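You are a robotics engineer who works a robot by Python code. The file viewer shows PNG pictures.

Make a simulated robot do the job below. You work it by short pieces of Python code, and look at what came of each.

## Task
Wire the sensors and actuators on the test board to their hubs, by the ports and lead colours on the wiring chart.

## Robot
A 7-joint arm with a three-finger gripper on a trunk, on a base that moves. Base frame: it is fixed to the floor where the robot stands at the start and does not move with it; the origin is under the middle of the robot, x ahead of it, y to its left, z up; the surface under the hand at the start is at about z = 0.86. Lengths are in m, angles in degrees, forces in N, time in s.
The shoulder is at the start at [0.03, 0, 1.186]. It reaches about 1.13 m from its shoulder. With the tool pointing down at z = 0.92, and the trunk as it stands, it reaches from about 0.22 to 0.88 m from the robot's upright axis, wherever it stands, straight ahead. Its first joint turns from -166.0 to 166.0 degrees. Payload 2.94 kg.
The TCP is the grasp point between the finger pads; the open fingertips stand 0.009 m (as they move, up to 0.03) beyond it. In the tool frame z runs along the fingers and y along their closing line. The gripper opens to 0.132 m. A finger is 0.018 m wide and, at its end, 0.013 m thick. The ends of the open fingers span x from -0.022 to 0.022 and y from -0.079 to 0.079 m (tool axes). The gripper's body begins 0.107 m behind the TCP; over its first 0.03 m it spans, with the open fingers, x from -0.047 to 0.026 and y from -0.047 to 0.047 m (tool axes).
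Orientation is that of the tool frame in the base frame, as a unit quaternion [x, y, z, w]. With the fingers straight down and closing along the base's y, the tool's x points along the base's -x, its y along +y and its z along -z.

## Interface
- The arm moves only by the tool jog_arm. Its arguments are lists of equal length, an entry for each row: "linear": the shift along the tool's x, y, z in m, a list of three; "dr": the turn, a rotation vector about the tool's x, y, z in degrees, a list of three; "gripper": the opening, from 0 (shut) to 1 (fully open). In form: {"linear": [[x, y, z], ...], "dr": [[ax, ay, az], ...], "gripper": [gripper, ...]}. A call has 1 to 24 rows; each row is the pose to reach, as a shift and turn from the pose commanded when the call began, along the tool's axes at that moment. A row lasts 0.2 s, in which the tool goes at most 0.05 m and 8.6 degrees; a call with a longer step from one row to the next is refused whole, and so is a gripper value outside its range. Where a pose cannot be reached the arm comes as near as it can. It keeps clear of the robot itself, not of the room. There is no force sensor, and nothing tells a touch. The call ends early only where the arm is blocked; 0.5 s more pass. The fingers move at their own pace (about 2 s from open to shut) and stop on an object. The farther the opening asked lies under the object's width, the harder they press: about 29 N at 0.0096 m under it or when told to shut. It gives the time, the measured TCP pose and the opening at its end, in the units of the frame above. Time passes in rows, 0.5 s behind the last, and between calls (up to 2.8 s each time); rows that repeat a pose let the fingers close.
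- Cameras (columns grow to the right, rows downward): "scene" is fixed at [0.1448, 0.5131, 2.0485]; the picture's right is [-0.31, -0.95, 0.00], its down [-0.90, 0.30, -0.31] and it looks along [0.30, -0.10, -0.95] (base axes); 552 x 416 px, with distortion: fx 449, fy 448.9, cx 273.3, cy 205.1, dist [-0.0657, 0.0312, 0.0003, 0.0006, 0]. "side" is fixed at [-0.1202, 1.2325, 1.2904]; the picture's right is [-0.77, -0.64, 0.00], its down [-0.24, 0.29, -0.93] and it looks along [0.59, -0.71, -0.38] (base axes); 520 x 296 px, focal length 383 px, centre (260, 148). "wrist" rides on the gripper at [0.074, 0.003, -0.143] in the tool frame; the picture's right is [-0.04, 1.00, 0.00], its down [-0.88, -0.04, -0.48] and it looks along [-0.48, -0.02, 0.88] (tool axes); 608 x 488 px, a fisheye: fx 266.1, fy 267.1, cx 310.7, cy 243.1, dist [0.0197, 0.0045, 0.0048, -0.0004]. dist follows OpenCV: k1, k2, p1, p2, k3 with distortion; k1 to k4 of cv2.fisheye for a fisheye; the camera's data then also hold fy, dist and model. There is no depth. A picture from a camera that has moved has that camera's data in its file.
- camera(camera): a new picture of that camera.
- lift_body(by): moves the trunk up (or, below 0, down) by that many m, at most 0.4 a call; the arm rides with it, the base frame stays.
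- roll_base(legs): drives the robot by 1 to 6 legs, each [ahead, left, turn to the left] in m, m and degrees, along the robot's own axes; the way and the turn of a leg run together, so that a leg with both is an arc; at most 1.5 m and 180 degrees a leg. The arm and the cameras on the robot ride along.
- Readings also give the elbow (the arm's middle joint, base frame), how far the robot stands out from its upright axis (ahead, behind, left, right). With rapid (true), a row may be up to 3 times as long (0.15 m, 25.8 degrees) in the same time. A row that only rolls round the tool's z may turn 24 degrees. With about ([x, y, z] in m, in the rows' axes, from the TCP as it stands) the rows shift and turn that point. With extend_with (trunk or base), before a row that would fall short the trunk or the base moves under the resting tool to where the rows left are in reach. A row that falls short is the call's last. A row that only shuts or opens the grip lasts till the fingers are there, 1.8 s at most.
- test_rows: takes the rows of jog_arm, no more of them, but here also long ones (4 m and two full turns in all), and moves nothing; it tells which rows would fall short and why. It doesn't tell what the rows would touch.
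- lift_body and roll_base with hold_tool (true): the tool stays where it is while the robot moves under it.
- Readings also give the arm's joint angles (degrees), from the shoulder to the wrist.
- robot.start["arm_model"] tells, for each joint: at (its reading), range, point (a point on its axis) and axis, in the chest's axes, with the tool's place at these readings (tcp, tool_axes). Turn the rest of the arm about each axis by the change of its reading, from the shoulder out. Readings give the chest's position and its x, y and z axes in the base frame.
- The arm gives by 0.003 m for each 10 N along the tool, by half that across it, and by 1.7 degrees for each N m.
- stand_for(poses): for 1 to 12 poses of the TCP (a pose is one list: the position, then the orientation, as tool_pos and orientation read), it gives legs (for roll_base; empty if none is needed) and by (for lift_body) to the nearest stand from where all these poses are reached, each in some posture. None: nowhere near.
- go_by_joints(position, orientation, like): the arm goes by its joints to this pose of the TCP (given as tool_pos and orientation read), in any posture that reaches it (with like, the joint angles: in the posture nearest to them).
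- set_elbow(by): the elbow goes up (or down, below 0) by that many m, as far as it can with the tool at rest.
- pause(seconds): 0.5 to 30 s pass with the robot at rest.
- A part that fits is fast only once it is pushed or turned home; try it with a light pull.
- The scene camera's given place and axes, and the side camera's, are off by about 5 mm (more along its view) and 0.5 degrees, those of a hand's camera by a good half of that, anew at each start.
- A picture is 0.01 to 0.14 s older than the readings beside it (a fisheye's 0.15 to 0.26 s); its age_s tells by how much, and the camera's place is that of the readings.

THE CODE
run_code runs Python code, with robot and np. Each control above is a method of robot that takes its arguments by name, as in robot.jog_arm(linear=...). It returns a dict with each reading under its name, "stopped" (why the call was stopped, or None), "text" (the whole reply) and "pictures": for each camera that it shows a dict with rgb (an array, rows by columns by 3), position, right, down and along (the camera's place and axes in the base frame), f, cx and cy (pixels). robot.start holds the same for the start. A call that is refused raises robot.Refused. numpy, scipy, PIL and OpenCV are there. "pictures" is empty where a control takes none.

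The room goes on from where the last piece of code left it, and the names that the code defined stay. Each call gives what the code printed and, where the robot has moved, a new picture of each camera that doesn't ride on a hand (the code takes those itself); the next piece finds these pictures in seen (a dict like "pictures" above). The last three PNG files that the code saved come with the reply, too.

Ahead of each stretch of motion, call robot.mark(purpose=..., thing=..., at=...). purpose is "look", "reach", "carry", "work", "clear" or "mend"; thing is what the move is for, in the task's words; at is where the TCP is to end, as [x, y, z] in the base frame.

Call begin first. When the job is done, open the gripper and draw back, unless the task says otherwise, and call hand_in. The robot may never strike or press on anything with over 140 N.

Request:
begin()

```text
The code runs in /workdir/runs/start0.
clock: 0.0
tool_pos: [0.4538, 0.0717, 1.1247]
orientation: [-0.001, 1.0, -0.001, 0.0]
width: 0.1323
joint angles: [-9.4, -5.4, 19.6, 113.6, 0.0, 52.0, 9.4]
elbow: [0.1008, 0.0109, 1.6124]
trunk travel left (down, up): [-0.25, 0.29]
robot x, y, heading: [-0.0029, 0.0004, -0.1]
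stands out: [0.511, 0.27, 0.276, 0.27]
chest position: [0.0039, 0.0014, 1.1851]
chest axes: [[1.0, 0.0, -0.003], [0.0, 1.0, -0.0014], [0.003, 0.0014, 1.0]]
at 0 s; pictures: scene, side
```

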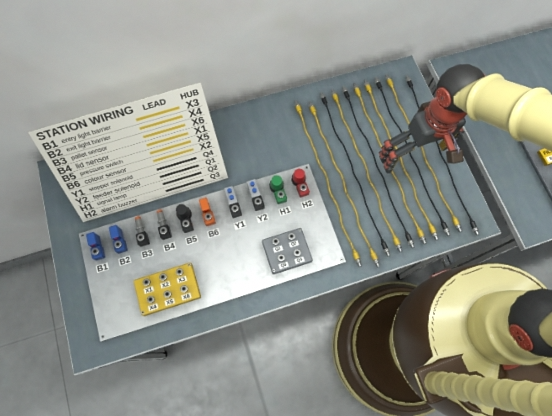

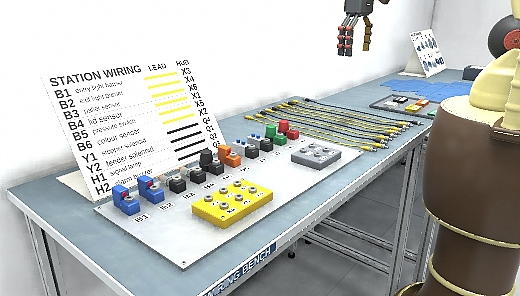

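```python
import numpy as np, cv2
from PIL import Image
print(robot.start.keys())
for k,v in robot.start.items():
    if k not in('pictures',): print(k, v)
def save(name,rgb,box=None,s=1):
    im=Image.fromarray(np.asarray(rgb).astype(np.uint8))
    if box: im=im.crop(box)
    if s!=1: im=im.resize((int(im.width*s),int(im.height*s)),Image.LANCZOS)
    im.save(name)
P=robot.start['pictures']
for c in P: print(c,{k:v for k,v in P[c].items() if k!='rgb'})
w=robot.camera(camera='wrist')
print(w['text'])
print({k:v for k,v in w['pictures']['wrist'].items() if k!='rgb'})
save('a.png',P['scene']['rgb'],(20,70,360,370),4)
save('b.png',P['side']['rgb'],(30,50,380,290),4)
save('c.png',w['pictures']['wrist']['rgb'],None,2)
```

```text
dict_keys(['stopped', 'text', 'clock', 'tool_pos', 'orientation', 'width', 'joint angles', 'elbow', 'trunk travel left (down, up)', 'robot x, y, heading', 'stands out', 'chest position', 'chest axes', 'pictures', 'arm_model'])
stopped None
text clock: 0.0
tool_pos: [0.4538, 0.0717, 1.1247]
orientation: [-0.001, 1.0, -0.001, 0.0]
width: 0.1323
joint angles: [-9.4, -5.4, 19.6, 113.6, 0.0, 52.0, 9.4]
elbow: [0.1008, 0.0109, 1.6124]
trunk travel left (down, up): [-0.25, 0.29]
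robot x, y, heading: [-0.0029, 0.0004, -0.1]
stands out: [0.511, 0.27, 0.276, 0.27]
chest position: [0.0039, 0.0014, 1.1851]
chest axes: [[1.0, 0.0, -0.003], [0.0, 1.0, -0.0014], [0.003, 0.0014, 1.0]]
clock 0.0
tool_pos [0.4538, 0.0717, 1.1247]
orientation [-0.001, 1.0, -0.001, 0.0]
width 0.1323
joint angles [-9.4, -5.4, 19.6, 113.6, 0.0, 52.0, 9.4]
elbow [0.1008, 0.0109, 1.6124]
trunk travel left (down, up) [-0.25, 0.29]
robot x, y, heading [-0.0029, 0.0004, -0.1]
stands out [0.511, 0.27, 0.276, 0.27]
chest position [0.0039, 0.0014, 1.1851]
chest axes [[1.0, 0.0, -0.003], [0.0, 1.0, -0.0014], [0.003, 0.0014, 1.0]]
arm_model {'at': [-9.38, -5.39, 19.62, 113.65, 0.0, 52.0, 9.38], 'range': [[-164.0, 164.0], [-84.0, 118.0], [-26.0, 95.0], [2.0, 147.0], [-164.0, 164.0], [-115.0, 115.0], [-172.0, 172.0]], 'point': [[0.0269, -0.0014, -0.1768], [0.0264, -0.0016, 0.0012], [0.005, -0.0054, 0.2237], [0.0984, 0.0099, 0.4305], [0.2266, 0.0311, 0.3826], [0.4457, 0.0674, 0.211], [0.4461, 0.0676, 0.141]], 'axis': [[0.003, 0.0014, -1.0], [-0.1629, 0.9866, 0.0009], [-0.1629, 0.9866, 0.0009], [-0.1629, 0.9866, 0.0009], [0.7806, 0.1294, -0.6114], [-0.1629, 0.9866, 0.0009], [0.0051, 0.0017, -1.0]], 'slides': [False, False, False, False, False, False, False], 'tcp': [0.4471, 0.0679, -0.057], 'tool_axes': [[-1.0, 0.0, -0.0051], [0.0, 1.0, 0.0017], [0.0051, 0.0017, -1.0]]}
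scene {'position': array([0.1448, 0.5131, 2.0485]), 'right': array([-0.311 , -0.9504,  0.    ]), 'down': array([-0.903 ,  0.2955, -0.3119]), 'along': array([ 0.2964, -0.097 , -0.9501]), 'f': 449.0, 'cx': 273.3, 'cy': 205.1, 'fy': 448.9, 'dist': array([-0.0657,  0.0312,  0.0003,  0.0006,  0.    ]), 'model': 'radial', 'age_s': 0.074}
wrist {'position': array([0.378 , 0.0739, 1.2678]), 'right': array([ 4.390e-02,  9.991e-01, -2.000e-04]), 'down': array([ 0.8797, -0.0386,  0.474 ]), 'along': array([ 0.4736, -0.021 , -0.8806]), 'f': 266.1, 'cx': 310.7, 'cy': 243.1, 'fy': 267.1, 'dist': array([ 0.0197,  0.0045,  0.0048, -0.0004]), 'model': 'fisheye', 'age_s': 0.182}
side {'position': array([-0.1202,  1.2325,  1.2904]), 'right': array([-0.7657, -0.6432,  0.    ]), 'down': array([-0.2442,  0.2907, -0.9251]), 'along': array([ 0.595 , -0.7083, -0.3797]), 'f': 382.6, 'cx': 260.0, 'cy': 148.0, 'age_s': 0.07}
taken
{'position': array([0.378 , 0.0739, 1.2678]), 'right': array([ 4.390e-02,  9.991e-01, -2.000e-04]), 'down': array([ 0.8797, -0.0386,  0.474 ]), 'along': array([ 0.4736, -0.021 , -0.8806]), 'f': 266.1, 'cx': 310.7, 'cy': 243.1, 'fy': 267.1, 'dist': array([ 0.0197,  0.0045,  0.0048, -0.0004]), 'model': 'fisheye', 'age_s': 0.182}
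at 0 s; pictures: a.png, b.png, c.png
```

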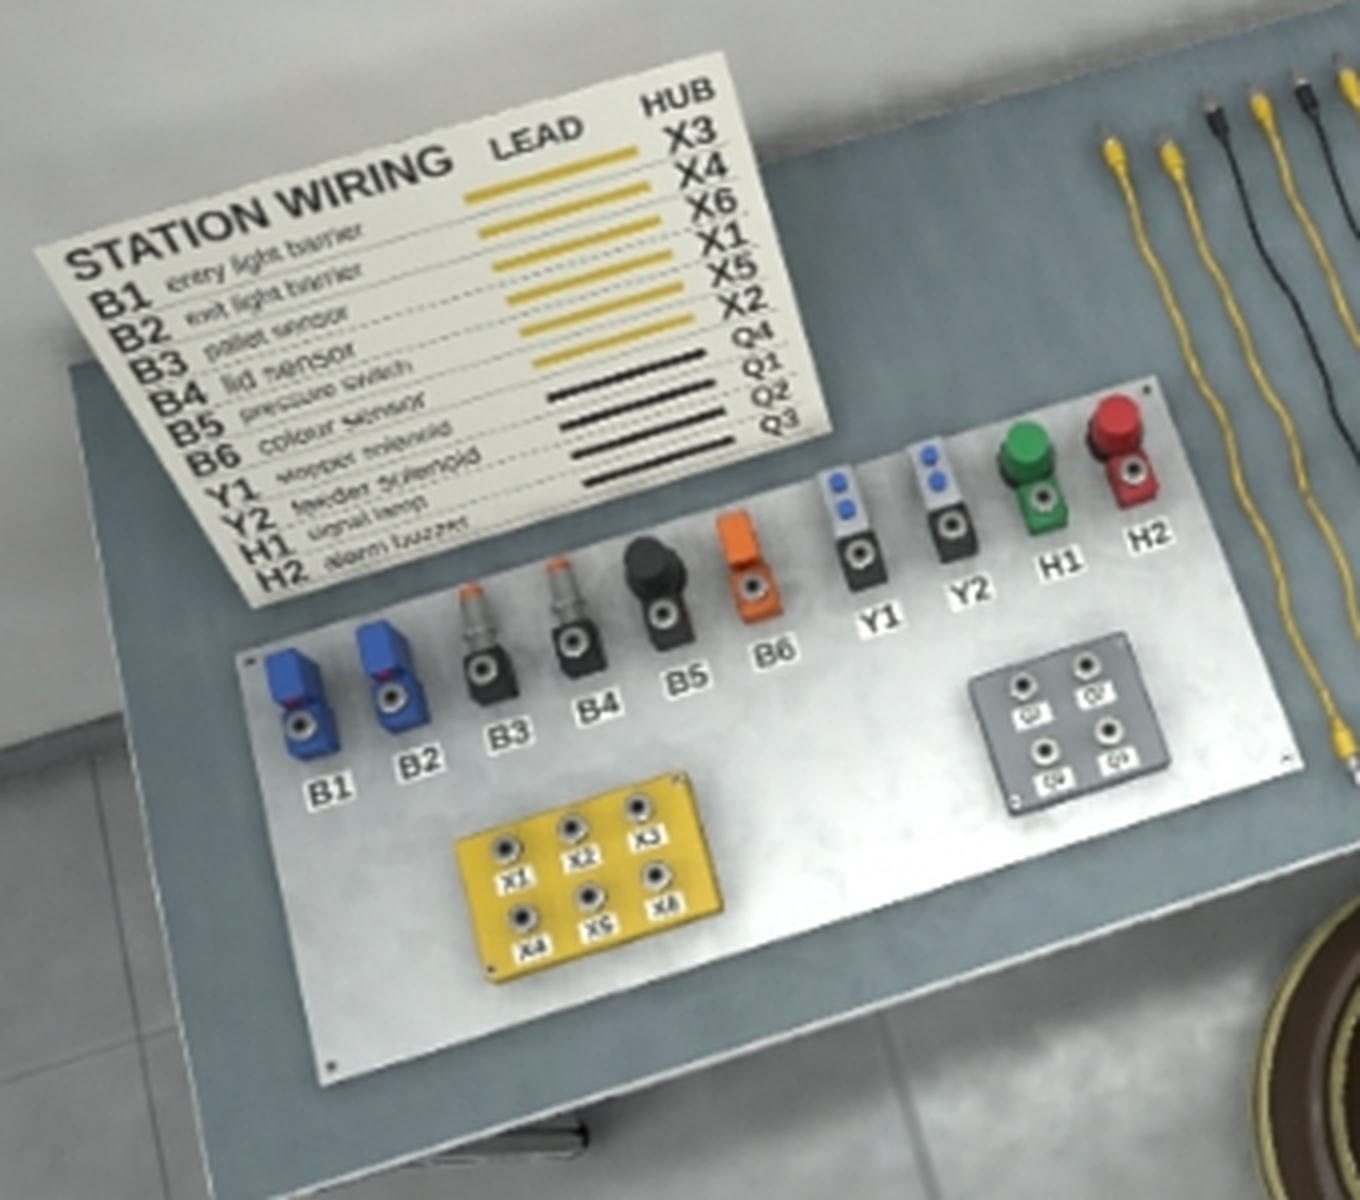

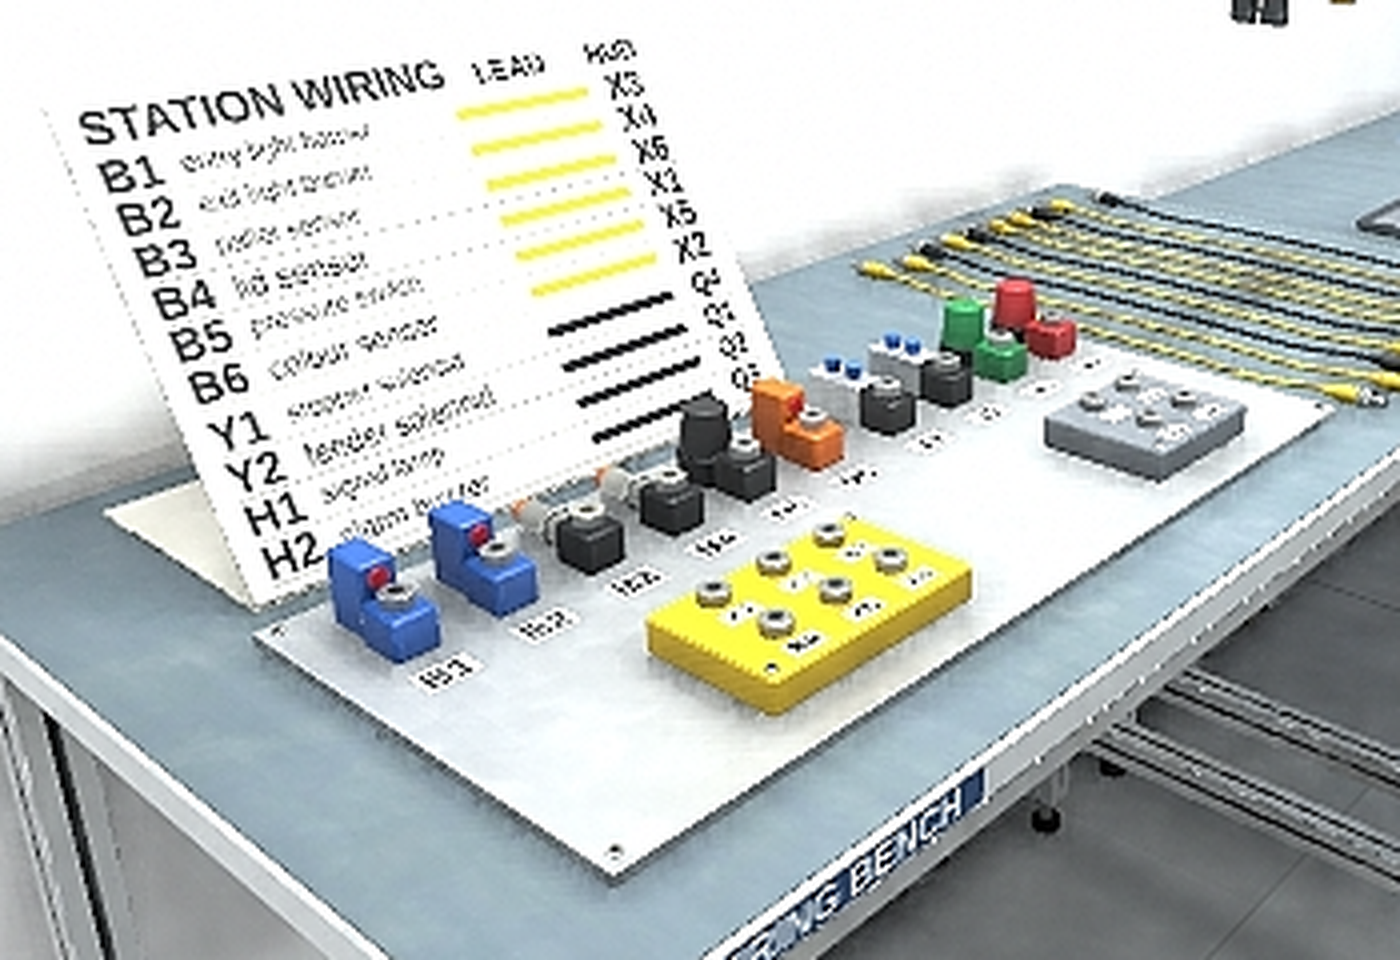

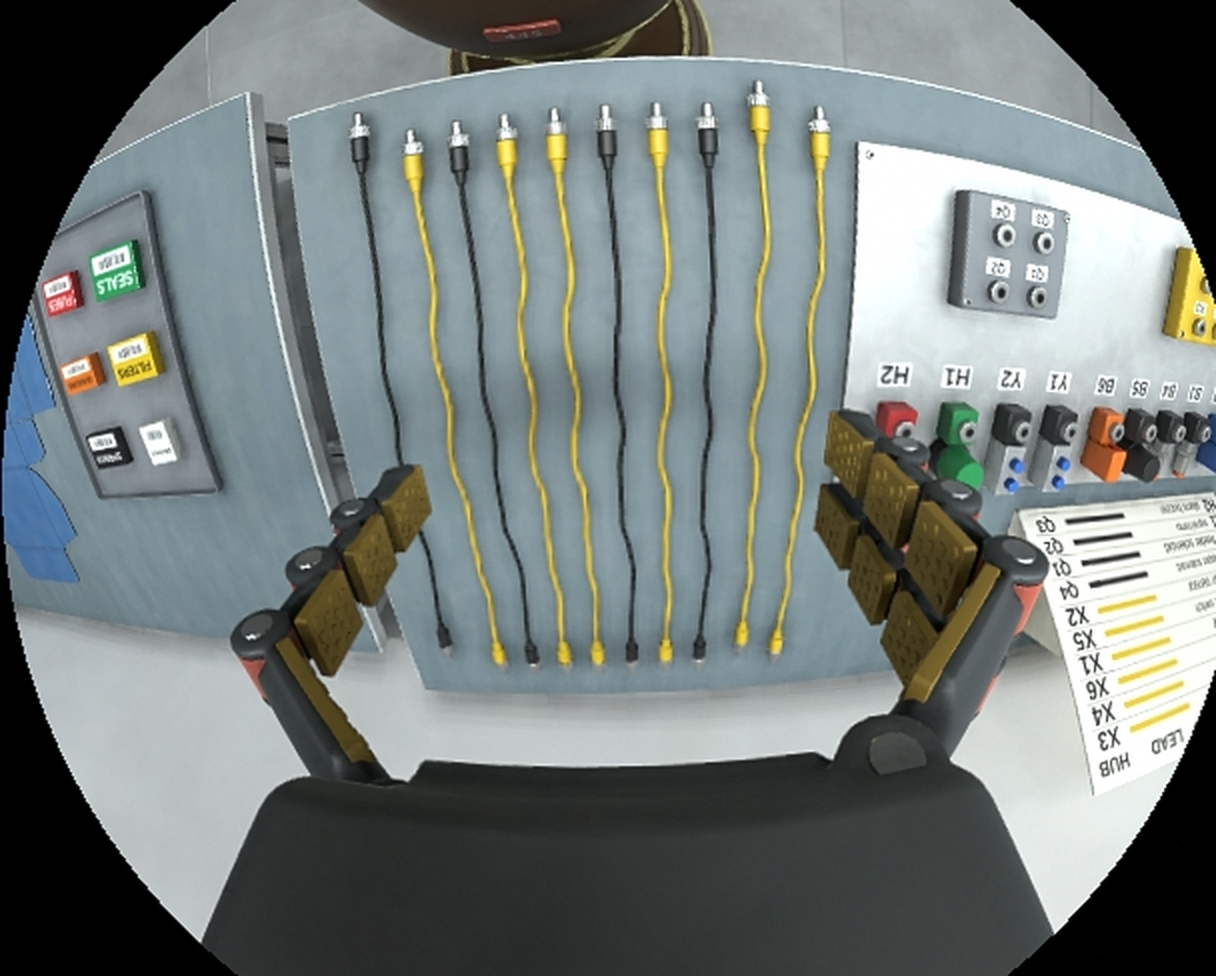

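```python
W0=w['pictures']['wrist']
save('a.png',W0['rgb'],(160,25,440,110),5)
save('b.png',W0['rgb'],(420,60,608,260),6)
save('c.png',P['scene']['rgb'],(270,50,520,290),5)
print(W0['rgb'].shape,P['scene']['rgb'].shape,P['side']['rgb'].shape)
```

```text
(488, 608, 3) (416, 552, 3) (296, 520, 3)
at 0 s; pictures: a.png, b.png, c.png
```

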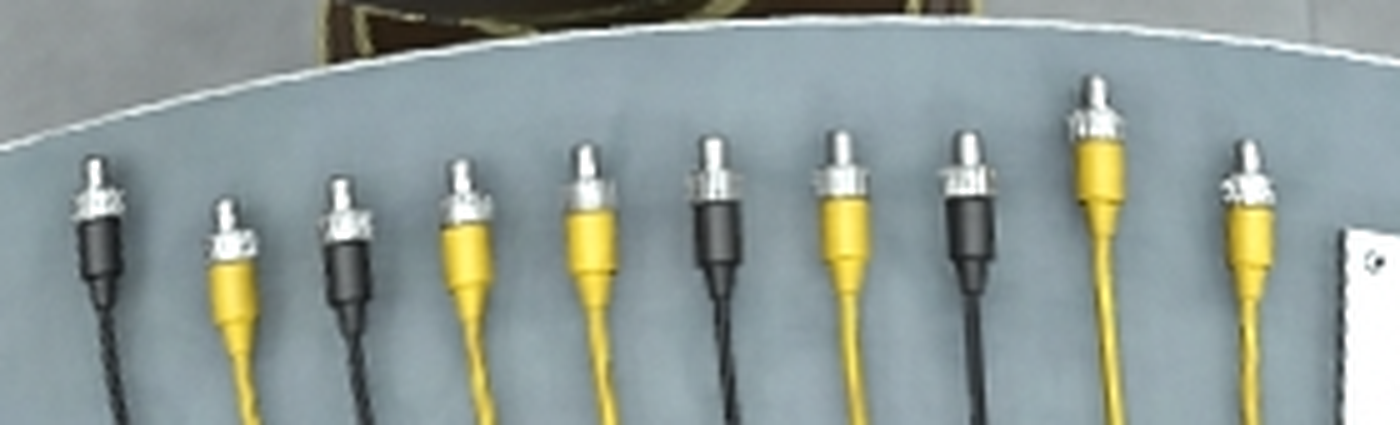

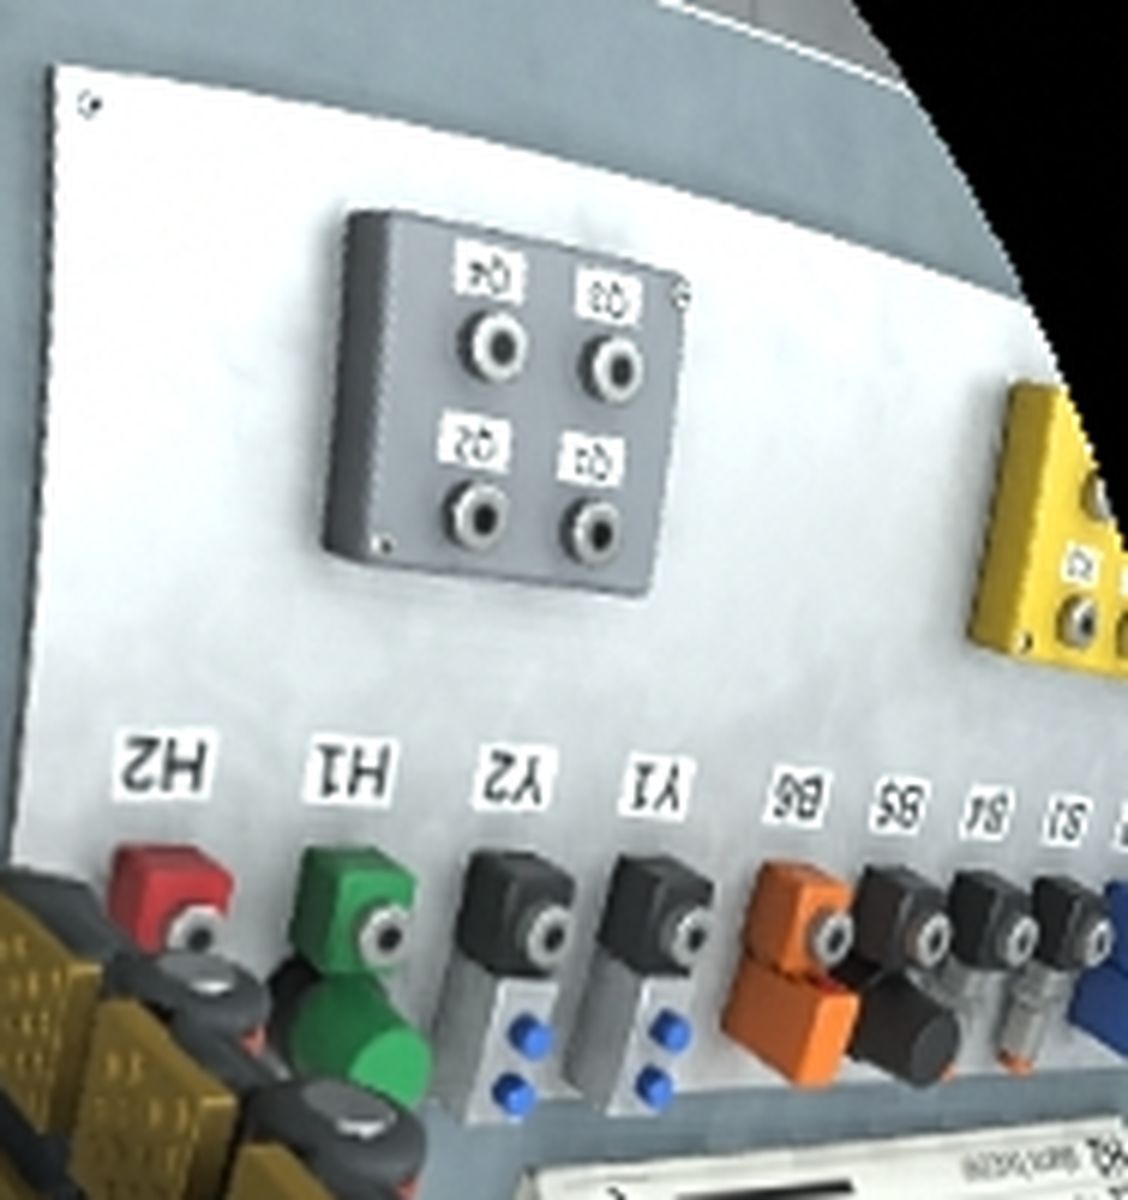

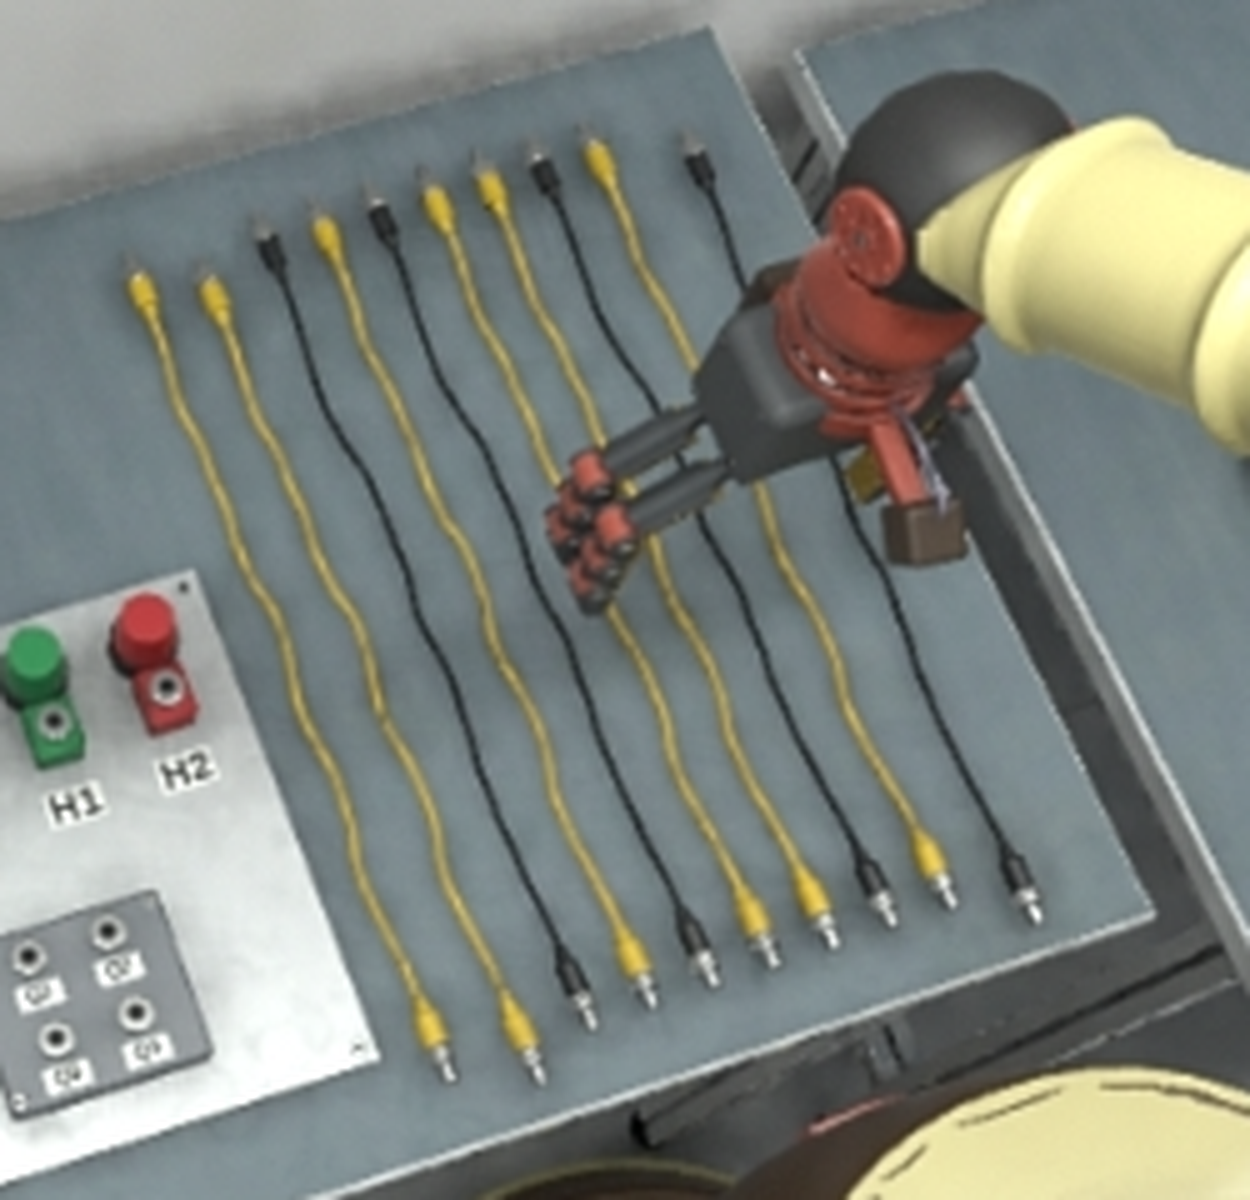

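```python
import time, os
print(os.getcwd())
from scipy.spatial.transform import Rotation as Rot
from scipy.optimize import least_squares
np.set_printoptions(precision=4,suppress=True,linewidth=160)
def camR(c):
    M=np.array([c['right'],c['down'],c['along']],float).T
    u,s,vt=np.linalg.svd(M); return u@vt
def proj(c,X):
    X=np.atleast_2d(np.array(X,float)); Y=(X-c['position'])@camR(c)
    f=c['f'];fy=c.get('fy',f); m=c.get('model',None)
    if m=='fisheye':
        r=np.hypot(Y[:,0],Y[:,1])+1e-12; th=np.arctan2(r,Y[:,2]); k=c['dist']
        td=th*(1+k[0]*th**2+k[1]*th**4+k[2]*th**6+k[3]*th**8)
        x=Y[:,0]/r*td;y=Y[:,1]/r*td
    else:
        x=Y[:,0]/Y[:,2];y=Y[:,1]/Y[:,2]
        if m=='radial':
            k1,k2,p1,p2,k3=c['dist']; r2=x*x+y*y; d=1+k1*r2+k2*r2**2+k3*r2**3
            x,y=x*d+2*p1*x*y+p2*(r2+2*x*x), y*d+p1*(r2+2*y*y)+2*p2*x*y
    return np.c_[f*x+c['cx'],fy*y+c['cy']]
def ray(c,uv):
    uv=np.atleast_2d(np.array(uv,float)); f=c['f'];fy=c.get('fy',f); m=c.get('model',None)
    x=(uv[:,0]-c['cx'])/f;y=(uv[:,1]-c['cy'])/fy
    if m=='fisheye':
        td=np.hypot(x,y)+1e-12; th=td.copy();k=c['dist']
        for i in range(20): th=td/(1+k[0]*th**2+k[1]*th**4+k[2]*th**6+k[3]*th**8)
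        D=np.c_[x/td*np.sin(th),y/td*np.sin(th),np.cos(th)]
    else:
        if m=='radial':
            k1,k2,p1,p2,k3=c['dist'];x0,y0=x.copy(),y.copy()
            for i in range(20):
                r2=x*x+y*y; d=1+k1*r2+k2*r2**2+k3*r2**3
                x,y=(x0-2*p1*x*y-p2*(r2+2*x*x))/d,(y0-p1*(r2+2*y*y)-2*p2*x*y)/d
        D=np.c_[x,y,np.ones_like(x)]; D/=np.linalg.norm(D,axis=1)[:,None]
    return D@camR(c).T
def onz(c,uv,z):
    D=ray(c,uv); t=(z-c['position'][2])/D[:,2]; return c['position']+D*t[:,None]
def tri(obs):
    A=np.zeros((3,3));b=np.zeros(3)
    for c,uv in obs:
        d=ray(c,uv)[0];M=np.eye(3)-np.outer(d,d);A+=M;b+=M@c['position']
    X=np.linalg.solve(A,b)
    return X,[np.round(proj(c,X)[0]-uv,1) for c,uv in obs]
S0=P['scene'];D0=P['side']
def z2p(pt,box,s): return np.array([(pt[0]+.5)/s-.5+box[0],(pt[1]+.5)/s-.5+box[1]])
sc={'B1':(301,725),'B2':(391,697),'B3':(482,669),'B4':(573,642),'B5':(662,614),'B6':(752,586),'Y1':(860,554),'Y2':(952,526),'H1':(1043,498),'H2':(1133,471),
'X1':(506,848),'X2':(571,828),'X3':(638,807),'X4':(522,917),'X5':(589,896),'X6':(656,875),'Q1':(1023,685),'Q2':(1086,665),'Q3':(1045,751),'Q4':(1109,730),
'c_fl':(322,1085),'c_bl':(236,654),'c_br':(1156,375),'c_fr':(1305,767)}
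sc={k:z2p(v,(20,70),4) for k,v in sc.items()}
sd={'B1':(396,593),'B2':(497,547),'B3':(587,511),'B4':(669,474),'B5':(742,443),'B6':(811,414),'Y1':(887,382),'Y2':(946,358),'H1':(1001,335),'H2':(1051,315),
'X1':(713,588),'X2':(772,558),'X3':(829,530),'X4':(776,618),'X5':(835,585),'X6':(890,555),'Q1':(1091,397),'Q2':(1127,378),'Q3':(1147,413),'Q4':(1184,394),
'c_fl':(612,876),'c_bl':(252,634),'c_fr':(1335,405)}
sd={k:z2p(v,(30,50),4) for k,v in sd.items()}
wr={'Q4':(503,348),'Q3':(620,370),'Q2':(484,516),'Q1':(599,534),'H2':(198,935),'H1':(388,935),'Y2':(553,935),'Y1':(692,935),'B6':(836,937),'B5':(933,937),'B4':(1021,937),'B3':(1099,939),'X3':(1085,622),'c_fr':(55,66)}
wr={k:z2p(v,(420,60),6) for k,v in wr.items()}
for k in sc:
    obs=[(S0,sc[k])]
    if k in sd: obs.append((D0,sd[k]))
    if k in wr: obs.append((W0,wr[k]))
    if len(obs)>1: print(k,*tri(obs))
near_w=[(95,157),(225,198),(340,176),(461,159),(585,144),(713,134),(839,130),(967,130),(1095,75),(1247,139)]
near_s=[(1038,922),(953,908),(893,925),(835,947),(774,967),(715,987),(654,1007),(594,1029),(543,1083),(452,1081)]
for a,b in zip(near_w,near_s):
    print(tri([(W0,z2p(a,(160,25),5)),(S0,z2p(b,(270,50),5))]), onz(W0,z2p(a,(160,25),5),0.867))
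```

```text
/workdir/runs/start0
B1 [0.5281 0.8811 0.8989] [array([0.5, 0.2]), array([-0.7, -0.2])]
B2 [0.5276 0.8195 0.9005] [array([0.4, 0.2]), array([-0.6, -0.2])]
B3 [0.5307 0.7577 0.8983] [array([ 0.3, -0.7]), array([-1. , -0.6]), array([-0.1, -1.5])]
B4 [0.5307 0.6954 0.8983] [array([ 0.2, -0.9]), array([-0.7, -0.2]), array([ 0.1, -1.6])]
B5 [0.5316 0.6342 0.8973] [array([ 0.1, -1. ]), array([-0.6, -0.2]), array([ 0.1, -1.8])]
B6 [0.5316 0.572  0.8975] [array([-0. , -0.9]), array([-0.6, -0.5]), array([-0.1, -2.1])]
Y1 [0.5317 0.4962 0.8963] [array([ 0. , -1.2]), array([-0.6, -0.3]), array([ 0.1, -2.4])]
Y2 [0.5317 0.4317 0.8957] [array([-0.2, -1.1]), array([-0.6, -0.4]), array([-0.2, -2.8])]
H1 [0.5318 0.3663 0.8949] [array([-0.1, -1.1]), array([-0.7, -0.4]), array([-0.2, -3. ])]
H2 [0.5321 0.3012 0.8932] [array([-0.1, -1.2]), array([-0.6, -0.4]), array([-0.2, -3.2])]
X1 [0.4086 0.7709 0.8972] [array([0.1, 0.1]), array([-0.1, -0. ])]
X2 [0.4085 0.7279 0.8968] [array([0., 0.]), array([-0., -0.])]
X3 [0.4109 0.6829 0.8957] [array([-0.1, -0.8]), array([-0.6, -0.3]), array([-0.1, -1.6])]
X4 [0.3625 0.7713 0.8971] [array([0.1, 0.1]), array([-0.2, -0.1])]
X5 [0.3627 0.7275 0.8967] [array([0., 0.]), array([-0., -0.])]
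X6 [0.3629 0.6834 0.896 ] [array([-0.1, -0.1]), array([0.1, 0. ])]
Q1 [0.412  0.4211 0.8928] [array([-0.4, -1. ]), array([-0.4, -0.2]), array([-0.3, -2.3])]
Q2 [0.4117 0.3769 0.8931] [array([-0.3, -0.9]), array([-0.4, -0.1]), array([-0.2, -2.2])]
Q3 [0.3658 0.4215 0.8931] [array([-0.6, -1.1]), array([-0.,  0.]), array([-0.2, -1.9])]
Q4 [0.3656 0.377  0.8931] [array([-0.4, -1. ]), array([-0.4, -0.1]), array([-0.4, -2.4])]
c_fl [0.3039 0.926  0.8675] [array([0.1, 0.1]), array([-0.1, -0. ])]
c_bl [0.602  0.925  0.8663] [array([0.5, 0.2]), array([-0.7, -0.2])]
c_fr [0.3077 0.2558 0.8601] [array([-0.3, -1.3]), array([0.2, 0.4]), array([ 0.3, -1.7])]
(array([ 0.2622, -0.128 ,  0.8442]), [array([ 1.4, -0. ]), array([ 0.8, -0.2])]) [[ 0.2679 -0.1195  0.867 ]]
(array([ 0.285 , -0.0866,  0.8402]), [array([1. , 0.2]), array([ 0.6, -0.1])]) [[ 0.2902 -0.078   0.867 ]]
(array([ 0.286 , -0.047 ,  0.8455]), [array([0.8, 0.3]), array([0.5, 0. ])]) [[ 0.29   -0.0421  0.867 ]]
(array([ 0.2853, -0.0105,  0.8435]), [array([0.2, 0.1]), array([0.1, 0. ])]) [[ 0.2903 -0.006   0.867 ]]
(array([0.2854, 0.0276, 0.8454]), [array([0.2, 0.1]), array([0.1, 0. ])]) [[0.2899 0.0297 0.867 ]]
(array([0.2854, 0.0652, 0.8488]), [array([-0.2, -0.2]), array([-0.1, -0.1])]) [[0.2897 0.0658 0.867 ]]
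(array([0.2856, 0.102 , 0.8497]), [array([-0.2, -0.2]), array([-0.1, -0.1])]) [[0.2898 0.1011 0.867 ]]
(array([0.2852, 0.1391, 0.8515]), [array([-0.5, -0.7]), array([-0.4, -0.3])]) [[0.2897 0.1373 0.867 ]]
(array([0.2663, 0.1776, 0.8541]), [array([-0.5, -0.8]), array([-0.4, -0.3])]) [[0.271  0.1751 0.867 ]]
(array([0.2828, 0.2242, 0.8555]), [array([-0.5, -0.9]), array([-0.5, -0.4])]) [[0.2868 0.2207 0.867 ]]
at 0 s; pictures: none, as the robot has not moved
```

```python
def adj(c,p):
    c=dict(c); R=Rot.from_rotvec(p[3:6]).as_matrix()@camR(c)
    c['position']=c['position']+p[:3]; c['right'],c['down'],c['along']=R.T; return c
names=list(sc.keys())
obsl=[]
for k in names:
    obsl.append((k,0,sc[k]))
    if k in sd: obsl.append((k,1,sd[k]))
    if k in wr: obsl.append((k,2,wr[k]))
for i,(a,b) in enumerate(zip(near_w,near_s)):
    names.append('n%d'%i); obsl.append(('n%d'%i,2,z2p(a,(160,25),5))); obsl.append(('n%d'%i,0,z2p(b,(270,50),5)))
def grp(k): return {'B':0,'Y':0,'H':0,'X':1,'Q':1,'c':2,'n':3}[k[0]]
cams0=[S0,D0,W0]
x0=np.r_[np.zeros(18),[0.897,0.895,0.863,0.868],np.concatenate([onz(S0,[o[2] for o in obsl if o[0]==k and o[1]==0][0],0.88)[0,:2] for k in names])]
def res(x):
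    cs=[adj(cams0[i],x[6*i:6*i+6]) for i in range(3)]
    r=[]
    for k,ci,uv in obsl:
        j=names.index(k); X=np.r_[x[22+2*j:24+2*j],x[18+grp(k)]]
        r+=list((proj(cs[ci],X)[0]-uv)/(0.35 if k[0] not in 'nc' else 0.8))
    for i,(sp,sr) in enumerate([(.005,.5),(.005,.5),(.003,.35)]):
        r+=list(x[6*i:6*i+3]/sp)+list(np.degrees(x[6*i+3:6*i+6])/sr)
    return np.array(r)
sol=least_squares(res,x0);x=sol.x
print(np.sqrt(np.mean(sol.fun**2)))
for i in range(3): print(x[6*i:6*i+3],np.degrees(x[6*i+3:6*i+6]))
print(x[18:22])
PT={k:np.r_[x[22+2*j:24+2*j],x[18+grp(k)]] for j,k in enumerate(names)}
for k in PT: print(k,PT[k])
camadj=[x[0:6].copy(),x[6:12].copy(),x[12:18].copy()]
save('a.png',D0['rgb'],(310,0,420,70),10)
save('b.png',W0['rgb'],(380,190,540,400),5)
save('c.png',W0['rgb'],(100,210,240,400),5)
```

```text
0.32526753788158214
[ 0.002  -0.0002 -0.0003] [-0.2792 -0.2586  0.1082]
[-0.0006  0.0004  0.0029] [-0.2957 -0.0709  0.144 ]
[-0.0005 -0.0001 -0.0009] [-0.0259 -0.097  -0.0923]
[0.9008 0.8987 0.8668 0.8689]
B1 [0.5344 0.8767 0.9008]
B2 [0.535  0.8145 0.9008]
B3 [0.5345 0.7533 0.9008]
B4 [0.5346 0.691  0.9008]
B5 [0.5352 0.6297 0.9008]
B6 [0.5353 0.5677 0.9008]
Y1 [0.5351 0.4918 0.9008]
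Y2 [0.535  0.4275 0.9008]
H1 [0.5349 0.3624 0.9008]
H2 [0.5346 0.2975 0.9008]
X1 [0.4152 0.7654 0.8987]
X2 [0.4151 0.7223 0.8987]
X3 [0.4149 0.6777 0.8987]
X4 [0.3688 0.7656 0.8987]
X5 [0.369  0.7217 0.8987]
X6 [0.369  0.6777 0.8987]
Q1 [0.4156 0.416  0.8987]
Q2 [0.4153 0.3722 0.8987]
Q3 [0.3698 0.4162 0.8987]
Q4 [0.3697 0.3722 0.8987]
c_fl [0.3104 0.9207 0.8668]
c_bl [0.6092 0.9209 0.8668]
c_br [0.6104 0.2516 0.8668]
c_fr [0.3121 0.2516 0.8668]
n0 [ 0.2685 -0.1186  0.8689]
n1 [ 0.2907 -0.0772  0.8689]
n2 [ 0.291  -0.0414  0.8689]
n3 [ 0.291  -0.0056  0.8689]
n4 [0.2908 0.0301 0.8689]
n5 [0.2907 0.0658 0.8689]
n6 [0.2909 0.101  0.8689]
n7 [0.2906 0.1369 0.8689]
n8 [0.272  0.1743 0.8689]
n9 [0.2879 0.2197 0.8689]
at 0 s; pictures: a.png, b.png, c.png
```

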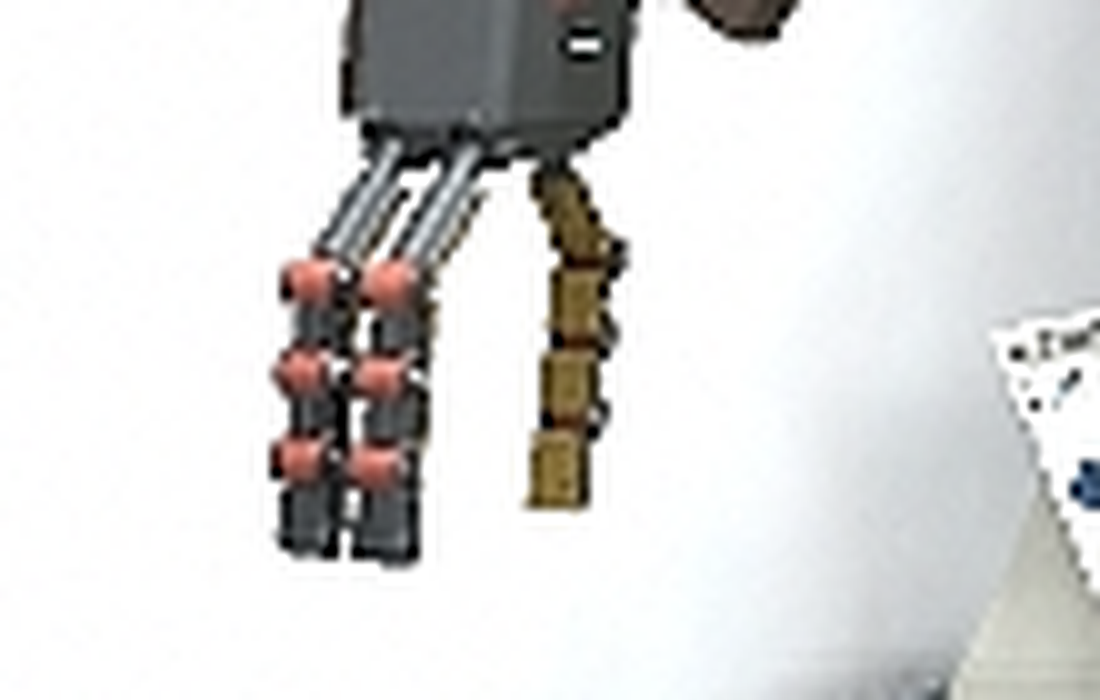

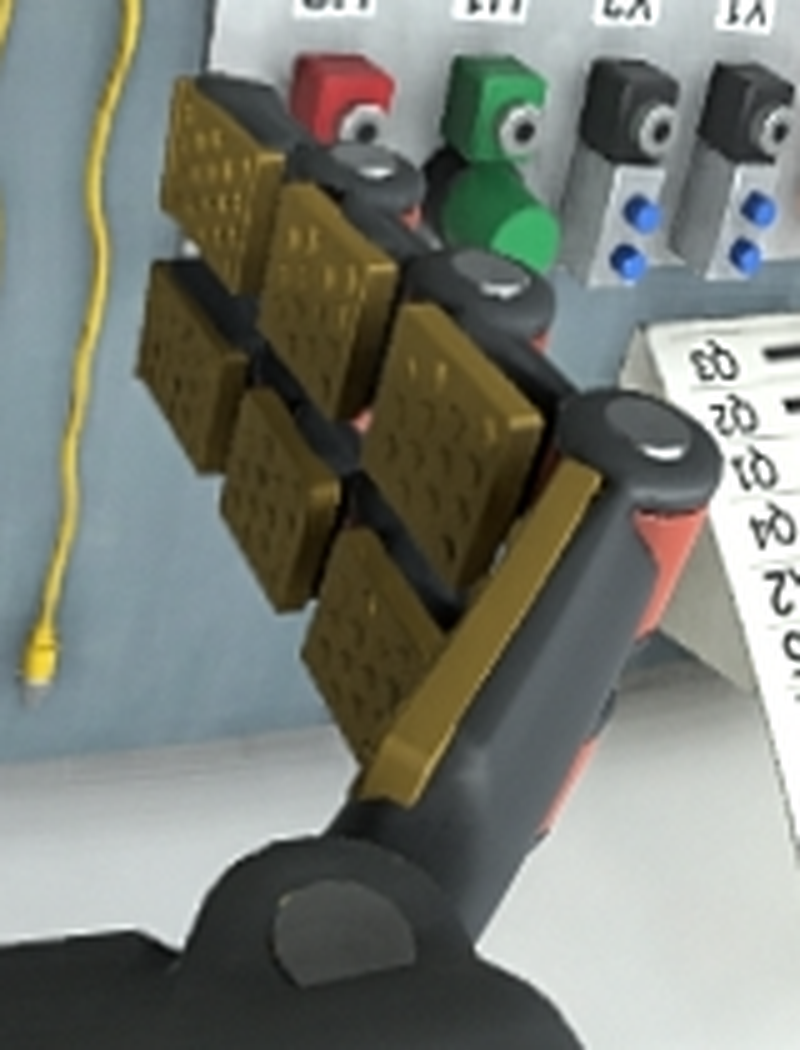

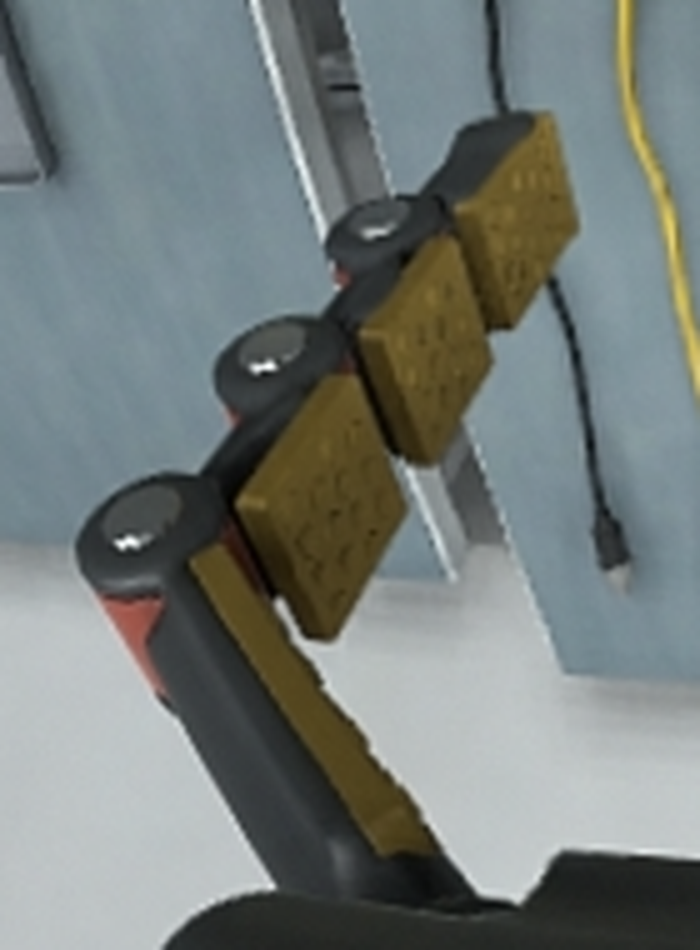

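```python
def pose(r): return np.array(r['tool_pos'],float),Rot.from_quat(r['orientation']).as_matrix()
p0,R0=pose(robot.start)
def camtool(c,p,R):
    c=dict(c); c['position']=R.T@(c['position']-p); M=R.T@camR(c); c['right'],c['down'],c['along']=M.T; return c
WT=camtool(W0,p0,R0); print(WT['position'],camR(WT).T)
def onplane(c,uv,n,d):
    D=ray(c,uv);n=np.array(n,float); t=(d-c['position']@n)/(D@n); return c['position']+D*t[:,None]
print('thumb')
for pt in [(549,112),(579,222),(510,329),(462,205),(447,237),(492,360),(430,464),(368,334),(355,376),(405,505),(330,640),(245,500)]:
    print(pt,onplane(WT,z2p(pt,(100,210),5),[0,1,0],-0.066))
print('fingers')
for pt in [(179,78),(162,205),(233,293),(262,160),(154,263),(137,372),(200,472),(226,358),(288,186),(258,320),(340,415),(372,268)]:
    print(pt,onplane(WT,z2p(pt,(380,190),5),[0,1,0],0.066))
Wc=adj(W0,camadj[2])
print('plug')
for nm,pt in [('tip',(839,130)),('pinL',(829,150)),('pinR',(851,150)),('nutfrontL',(814,166)),('nutfrontR',(869,166)),('nutback',(842,196)),('bodyL',(820,225)),('bodyR',(868,225)),('bodyend',(845,256)),('coneL',(828,260)),('coneR',(863,260)),('coneend',(848,292)),('cabL',(840,320)),('cabR',(859,320))]:
    print(nm,onz(Wc,z2p(pt,(160,25),5),0.869))
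print('edge',onz(Wc,z2p((900,17),(160,25),5),0.861),onz(Wc,z2p((200,103),(160,25),5),0.861))
Sc=adj(S0,camadj[0]);Dc=adj(D0,camadj[1])
for pt in [(710,28),(1155,913),(330,1197),(10,218),(797,50)]: print(onz(Sc,z2p(pt,(270,50),5),0.861))
for pt in [(72,368),(213,1198),(1355,847)]: print(onz(Sc,z2p(pt,(20,70),4),0.861))
print('chart',[tri([(Sc,z2p(a,(20,70),4)),(Dc,z2p(b,(30,50),4))]) for a,b in [((252,607),(252,606)),((34,249),(42,105))]])
print(onz(Sc,z2p((831,432),(20,70),4),0.861))
```

```text
[ 0.0758  0.0021 -0.1431] [[-0.0459  0.9989 -0.0018]
 [-0.8796 -0.0413 -0.4739]
 [-0.4735 -0.0202  0.8806]]
thumb
(549, 112) [[ 0.0078 -0.066   0.0041]]
(579, 222) [[-0.0093 -0.066   0.0053]]
(510, 329) [[-0.008  -0.066  -0.0217]]
(462, 205) [[ 0.0103 -0.066  -0.0243]]
(447, 237) [[ 0.0093 -0.066  -0.0295]]
(492, 360) [[-0.0079 -0.066  -0.028 ]]
(430, 464) [[-0.0073 -0.066  -0.0472]]
(368, 334) [[ 0.0106 -0.066  -0.0493]]
(355, 376) [[ 0.0089 -0.066  -0.0537]]
(405, 505) [[-0.0069 -0.066  -0.054 ]]
(330, 640) [[-0.0063 -0.066  -0.0728]]
(245, 500) [[ 0.0117 -0.066  -0.0744]]
fingers
(179, 78) [[0.0185 0.066  0.0081]]
(162, 205) [[0.0004 0.066  0.0086]]
(233, 293) [[ 0.0013  0.066  -0.0167]]
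(262, 160) [[ 0.0189  0.066  -0.0184]]
(154, 263) [[-0.0082  0.066   0.0086]]
(137, 372) [[-0.0258  0.066   0.0087]]
(200, 472) [[-0.024   0.066  -0.0174]]
(226, 358) [[-0.0067  0.066  -0.018 ]]
(288, 186) [[ 0.019   0.066  -0.0254]]
(258, 320) [[ 0.0021  0.066  -0.0241]]
(340, 415) [[ 0.0038  0.066  -0.0454]]
(372, 268) [[ 0.0198  0.066  -0.0448]]
plug
tip [[0.2907 0.1008 0.869 ]]
pinL [[0.2966 0.0978 0.869 ]]
pinR [[0.2967 0.1039 0.869 ]]
nutfrontL [[0.3013 0.0934 0.869 ]]
nutfrontR [[0.3016 0.1087 0.869 ]]
nutback [[0.3104 0.1008 0.869 ]]
bodyL [[0.3188 0.0943 0.869 ]]
bodyR [[0.3191 0.1078 0.869 ]]
bodyend [[0.3281 0.101  0.869 ]]
coneL [[0.3292 0.0962 0.869 ]]
coneR [[0.3294 0.106  0.869 ]]
coneend [[0.3388 0.1014 0.869 ]]
cabL [[0.3469 0.0989 0.869 ]]
cabR [[0.347  0.1042 0.869 ]]
edge [[0.2539 0.1202 0.861 ]] [[ 0.2571 -0.0859  0.861 ]]
[[ 0.867  -0.1886  0.861 ]]
[[ 0.2536 -0.1896  0.861 ]]
[[0.2514 0.3024 0.861 ]]
[[0.8681 0.2798 0.861 ]]
[[ 0.8351 -0.2353  0.861 ]]
[[0.8641 1.0017 0.861 ]]
[[0.2643 1.0029 0.861 ]]
[[0.2514 0.2379 0.861 ]]
chart [(array([0.6401, 0.9048, 0.8651]), [array([-0., -0.]), array([0.1, 0. ])]), (array([0.7886, 0.904 , 1.1239]), [array([0.2, 0.1]), array([-0.2, -0.1])])]
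[[0.6423 0.4853 0.861 ]]
at 0 s; pictures: none, as the robot has not moved
```

```python
AM=robot.start['arm_model']
q_at=np.array(AM['at']);QR=np.array(AM['range']);JP=np.array(AM['point']);JA=np.array(AM['axis']);JA/=np.linalg.norm(JA,axis=1)[:,None]
T_tcp=np.array(AM['tcp']);u_,s_,v_=np.linalg.svd(np.array(AM['tool_axes']).T);T_ax=u_@v_
def rotv(a,deg):
    t=np.radians(deg);K=np.array([[0,-a[2],a[1]],[a[2],0,-a[0]],[-a[1],a[0],0]]);return np.eye(3)+np.sin(t)*K+(1-np.cos(t))*K@K
def fk(q,chest,full=False):
    cp,cR=chest; R=cR.copy();t=np.array(cp,float);pts=[];axs=[]
    for i in range(7):
        pts.append(R@JP[i]+t);axs.append(R@JA[i])
        Ri=rotv(JA[i],q[i]-q_at[i]); t=t+R@(JP[i]-Ri@JP[i]); R=R@Ri
    p=R@T_tcp+t;Rt=R@T_ax
    return (p,Rt,np.array(pts),np.array(axs)) if full else (p,Rt)
def chest_of(r):
    u,s,v=np.linalg.svd(np.array(r['chest axes']).T); return (np.array(r['chest position']),u@v)
CH0=chest_of(robot.start)
print(fk(q_at,CH0),p0)
def ik(p,R,q0,chest,it=100,lim=True):
    q=np.array(q0,float)
    for k in range(it):
        pp,RR,pts,axs=fk(q,chest,True)
        e=np.r_[p-pp,0.3*Rot.from_matrix(R@RR.T).as_rotvec()]
        if np.linalg.norm(e)<1e-5: break
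        J=np.r_[np.cross(axs,pp-pts).T,0.3*axs.T]
        for rep in range(3):
            dq=np.degrees(J.T@np.linalg.solve(J@J.T+1e-4*np.eye(6),e))
            bad=((q<=QR[:,0]+1e-6)&(dq<0))|((q>=QR[:,1]-1e-6)&(dq>0))
            if not lim or not bad.any(): break
            J[:,bad]=0
        m=np.abs(dq).max()
        if m>10:dq*=10/m
        q=q+dq
        if lim:q=np.clip(q,QR[:,0],QR[:,1])
    return q,np.linalg.norm(e)
PHI=22.
def R_pick(az,phi=None,roll=0):
    # az: azimuth of direction from plug toward its cable (camera side)
    phi=PHI if phi is None else phi
    c=np.array([np.cos(np.radians(az)),np.sin(np.radians(az)),0]);up=np.array([0,0,1.]);f=np.radians(phi)
    z=-up*np.cos(f)-c*np.sin(f); x=c*np.cos(f)-up*np.sin(f)
    return rotv(c,roll)@np.c_[x,np.cross(z,x),z]
def R_ins(az,phi=None):
    phi=PHI if phi is None else phi
    c=np.array([np.cos(np.radians(az)),np.sin(np.radians(az)),0]);up=np.array([0,0,1.]);f=np.radians(phi)
    z=c*np.cos(f)-up*np.sin(f); x=up*np.cos(f)+c*np.sin(f)
    return np.c_[x,np.cross(z,x),z]
def sols(p,R,chest):
    out=[]
    a=np.degrees(np.arctan2(p[1]-chest[0][1],p[0]-chest[0][0]))
    for j5,j6,j7 in [(0,50,140),(0,50,-140),(120,50,0),(-120,50,0),(50,-50,150),(-50,-50,-150),(0,50,0)]:
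        q,e=ik(p,R,[-a,10,20,105,j5,j6,j7],chest)
        if e<1e-3 and not any(np.abs(q-o)[4:].max()<40 for o in out): out.append(q)
    return out
for base in [(0,0),(-0.12,0.42)]:
    ch=(CH0[0]+np.r_[base,0],CH0[1]);print('BASE',base)
    tests=[('near0',[0.33,0.22,0.89],R_pick(0)),('near9',[0.31,-0.12,0.89],R_pick(0)),('far0',[0.79,0.22,0.89],R_pick(180)),('lane',[0.48,0.35,0.9],R_pick(90))]
    for k in ['B1','B4','Y1','H2','X1','X6','Q1','Q4']:
        for az in (0,35): tests.append((k+'/%d'%az,PT[k]+[-0.02,0,0.03],R_ins(az)))
    for n,p,R in tests: print(n,[np.round(s).astype(int).tolist() for s in sols(np.array(p),R,ch)])
save('a.png',S0['rgb'],(300,220,552,416),4)
save('b.png',D0['rgb'],(170,60,520,296),4)
```

```text
(array([0.4508, 0.0692, 1.1267]), array([[-1.    , -0.    ,  0.0021],
       [-0.    ,  1.    ,  0.0003],
       [-0.0021,  0.0003, -1.    ]])) [0.4538 0.0717 1.1247]
BASE (0, 0)
near0 [[-29, 19, 30, 110, 16, 41, -165], [-29, 39, -5, 129, -163, -37, 13]]
near9 [[18, 12, 37, 115, -11, 38, 172]]
far0 [[-18, 47, 15, 75, -17, 24, 33]]
lane [[-45, 38, 21, 84, -19, 56, 148], [-45, 52, -9, 101, 161, -54, -31]]
B1/0 []
B1/35 [[-69, 67, 19, 41, 72, -33, 125], [-69, 63, 33, 27, -101, 32, -62]]
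B4/0 [[-71, 55, 30, 50, 93, -62, 131], [-71, 55, 29, 51, -87, 62, -49]]
B4/35 [[-63, 44, 30, 78, 39, -44, 161], [-63, 23, 83, 28, -125, 32, -40]]
Y1/0 [[-64, 24, 58, 70, 78, -59, 151], [-64, 23, 60, 69, -102, 59, -30]]
Y1/35 [[-51, -5, 95, 60, 24, -40, 167], [-51, -5, 95, 60, -156, 40, -13]]
H2/0 [[-52, -13, 95, 74, 62, -55, 158], [-52, -13, 95, 75, -118, 55, -22]]
H2/35 []
X1/0 [[-81, 67, 16, 48, 102, -70, 126], [-81, 65, 20, 45, -78, 70, -54]]
X1/35 [[-75, 35, 57, 49, 63, -43, 143], [-75, 33, 62, 44, -115, 42, -40]]
X6/0 [[-84, 49, 31, 62, 99, -69, 139], [-84, 48, 32, 61, -80, 69, -41]]
X6/35 [[-78, 18, 73, 57, 59, -47, 150], [-78, 15, 78, 52, -119, 46, -32]]
Q1/0 [[-74, 5, 76, 78, 83, -64, 158], [-74, 8, 71, 82, -97, 64, -20]]
Q1/35 [[-59, -19, 95, 86, 29, -53, 171], [-59, -19, 95, 86, -151, 52, -9]]
Q4/0 [[-79, -3, 82, 83, 87, -66, 161], [-79, 1, 77, 87, -94, 66, -16]]
Q4/35 [[-63, -24, 95, 98, -149, 58, -7], [-63, 32, 32, 133, 26, -83, -172]]
BASE (-0.12, 0.42)
near0 [[21, 30, 25, 96, -10, 51, 167]]
near9 [[47, 52, 14, 65, -18, 65, 142], [47, 64, -11, 80, 162, -64, -37]]
far0 [[14, 65, 6, 49, 9, 38, -20]]
lane [[-3, 29, 25, 93, -36, 39, 123], [-3, 48, -10, 114, 141, -37, -54]]
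B1/0 [[-52, 28, 57, 64, 68, -52, 149], [-52, 25, 63, 59, -110, 51, -33]]
B1/35 []
B4/0 [[-37, 11, 68, 82, 44, -53, 166], [-37, -5, 95, 60, -129, 46, -25]]
B4/35 [[-18, -8, 95, 66, 156, 42, 12], [-18, -8, 95, 66, -24, -42, -168]]
Y1/0 []
Y1/35 [[10, -9, 95, 69, 123, 51, 23], [10, -7, 91, 71, -56, -52, -158]]
H2/0 [[19, -13, 95, 75, 155, 46, 10], [19, -13, 95, 75, -25, -47, -170]]
H2/35 [[33, 14, 67, 76, 101, 62, 24], [33, 11, 72, 72, -80, -61, -154]]
X1/0 [[-56, -3, 88, 72, 67, -56, 156], [-56, -4, 88, 71, -113, 56, -24]]
X1/35 []
X6/0 [[-54, -19, 95, 86, 61, -58, 163], [-54, -18, 95, 86, -119, 58, -17], [-54, 37, 22, 130, 51, -74, -172]]
X6/35 []
Q1/0 []
Q1/35 [[27, -19, 95, 87, 110, 61, 18], [27, -19, 95, 86, -70, -61, -162], [27, 33, 29, 127, -60, -72, 172]]
Q4/0 []
Q4/35 [[39, -18, 93, 90, 100, 65, 16], [39, -16, 91, 92, -80, -65, -165], [39, 26, 39, 123, -71, -70, 172]]
at 0 s; pictures: a.png, b.png
```

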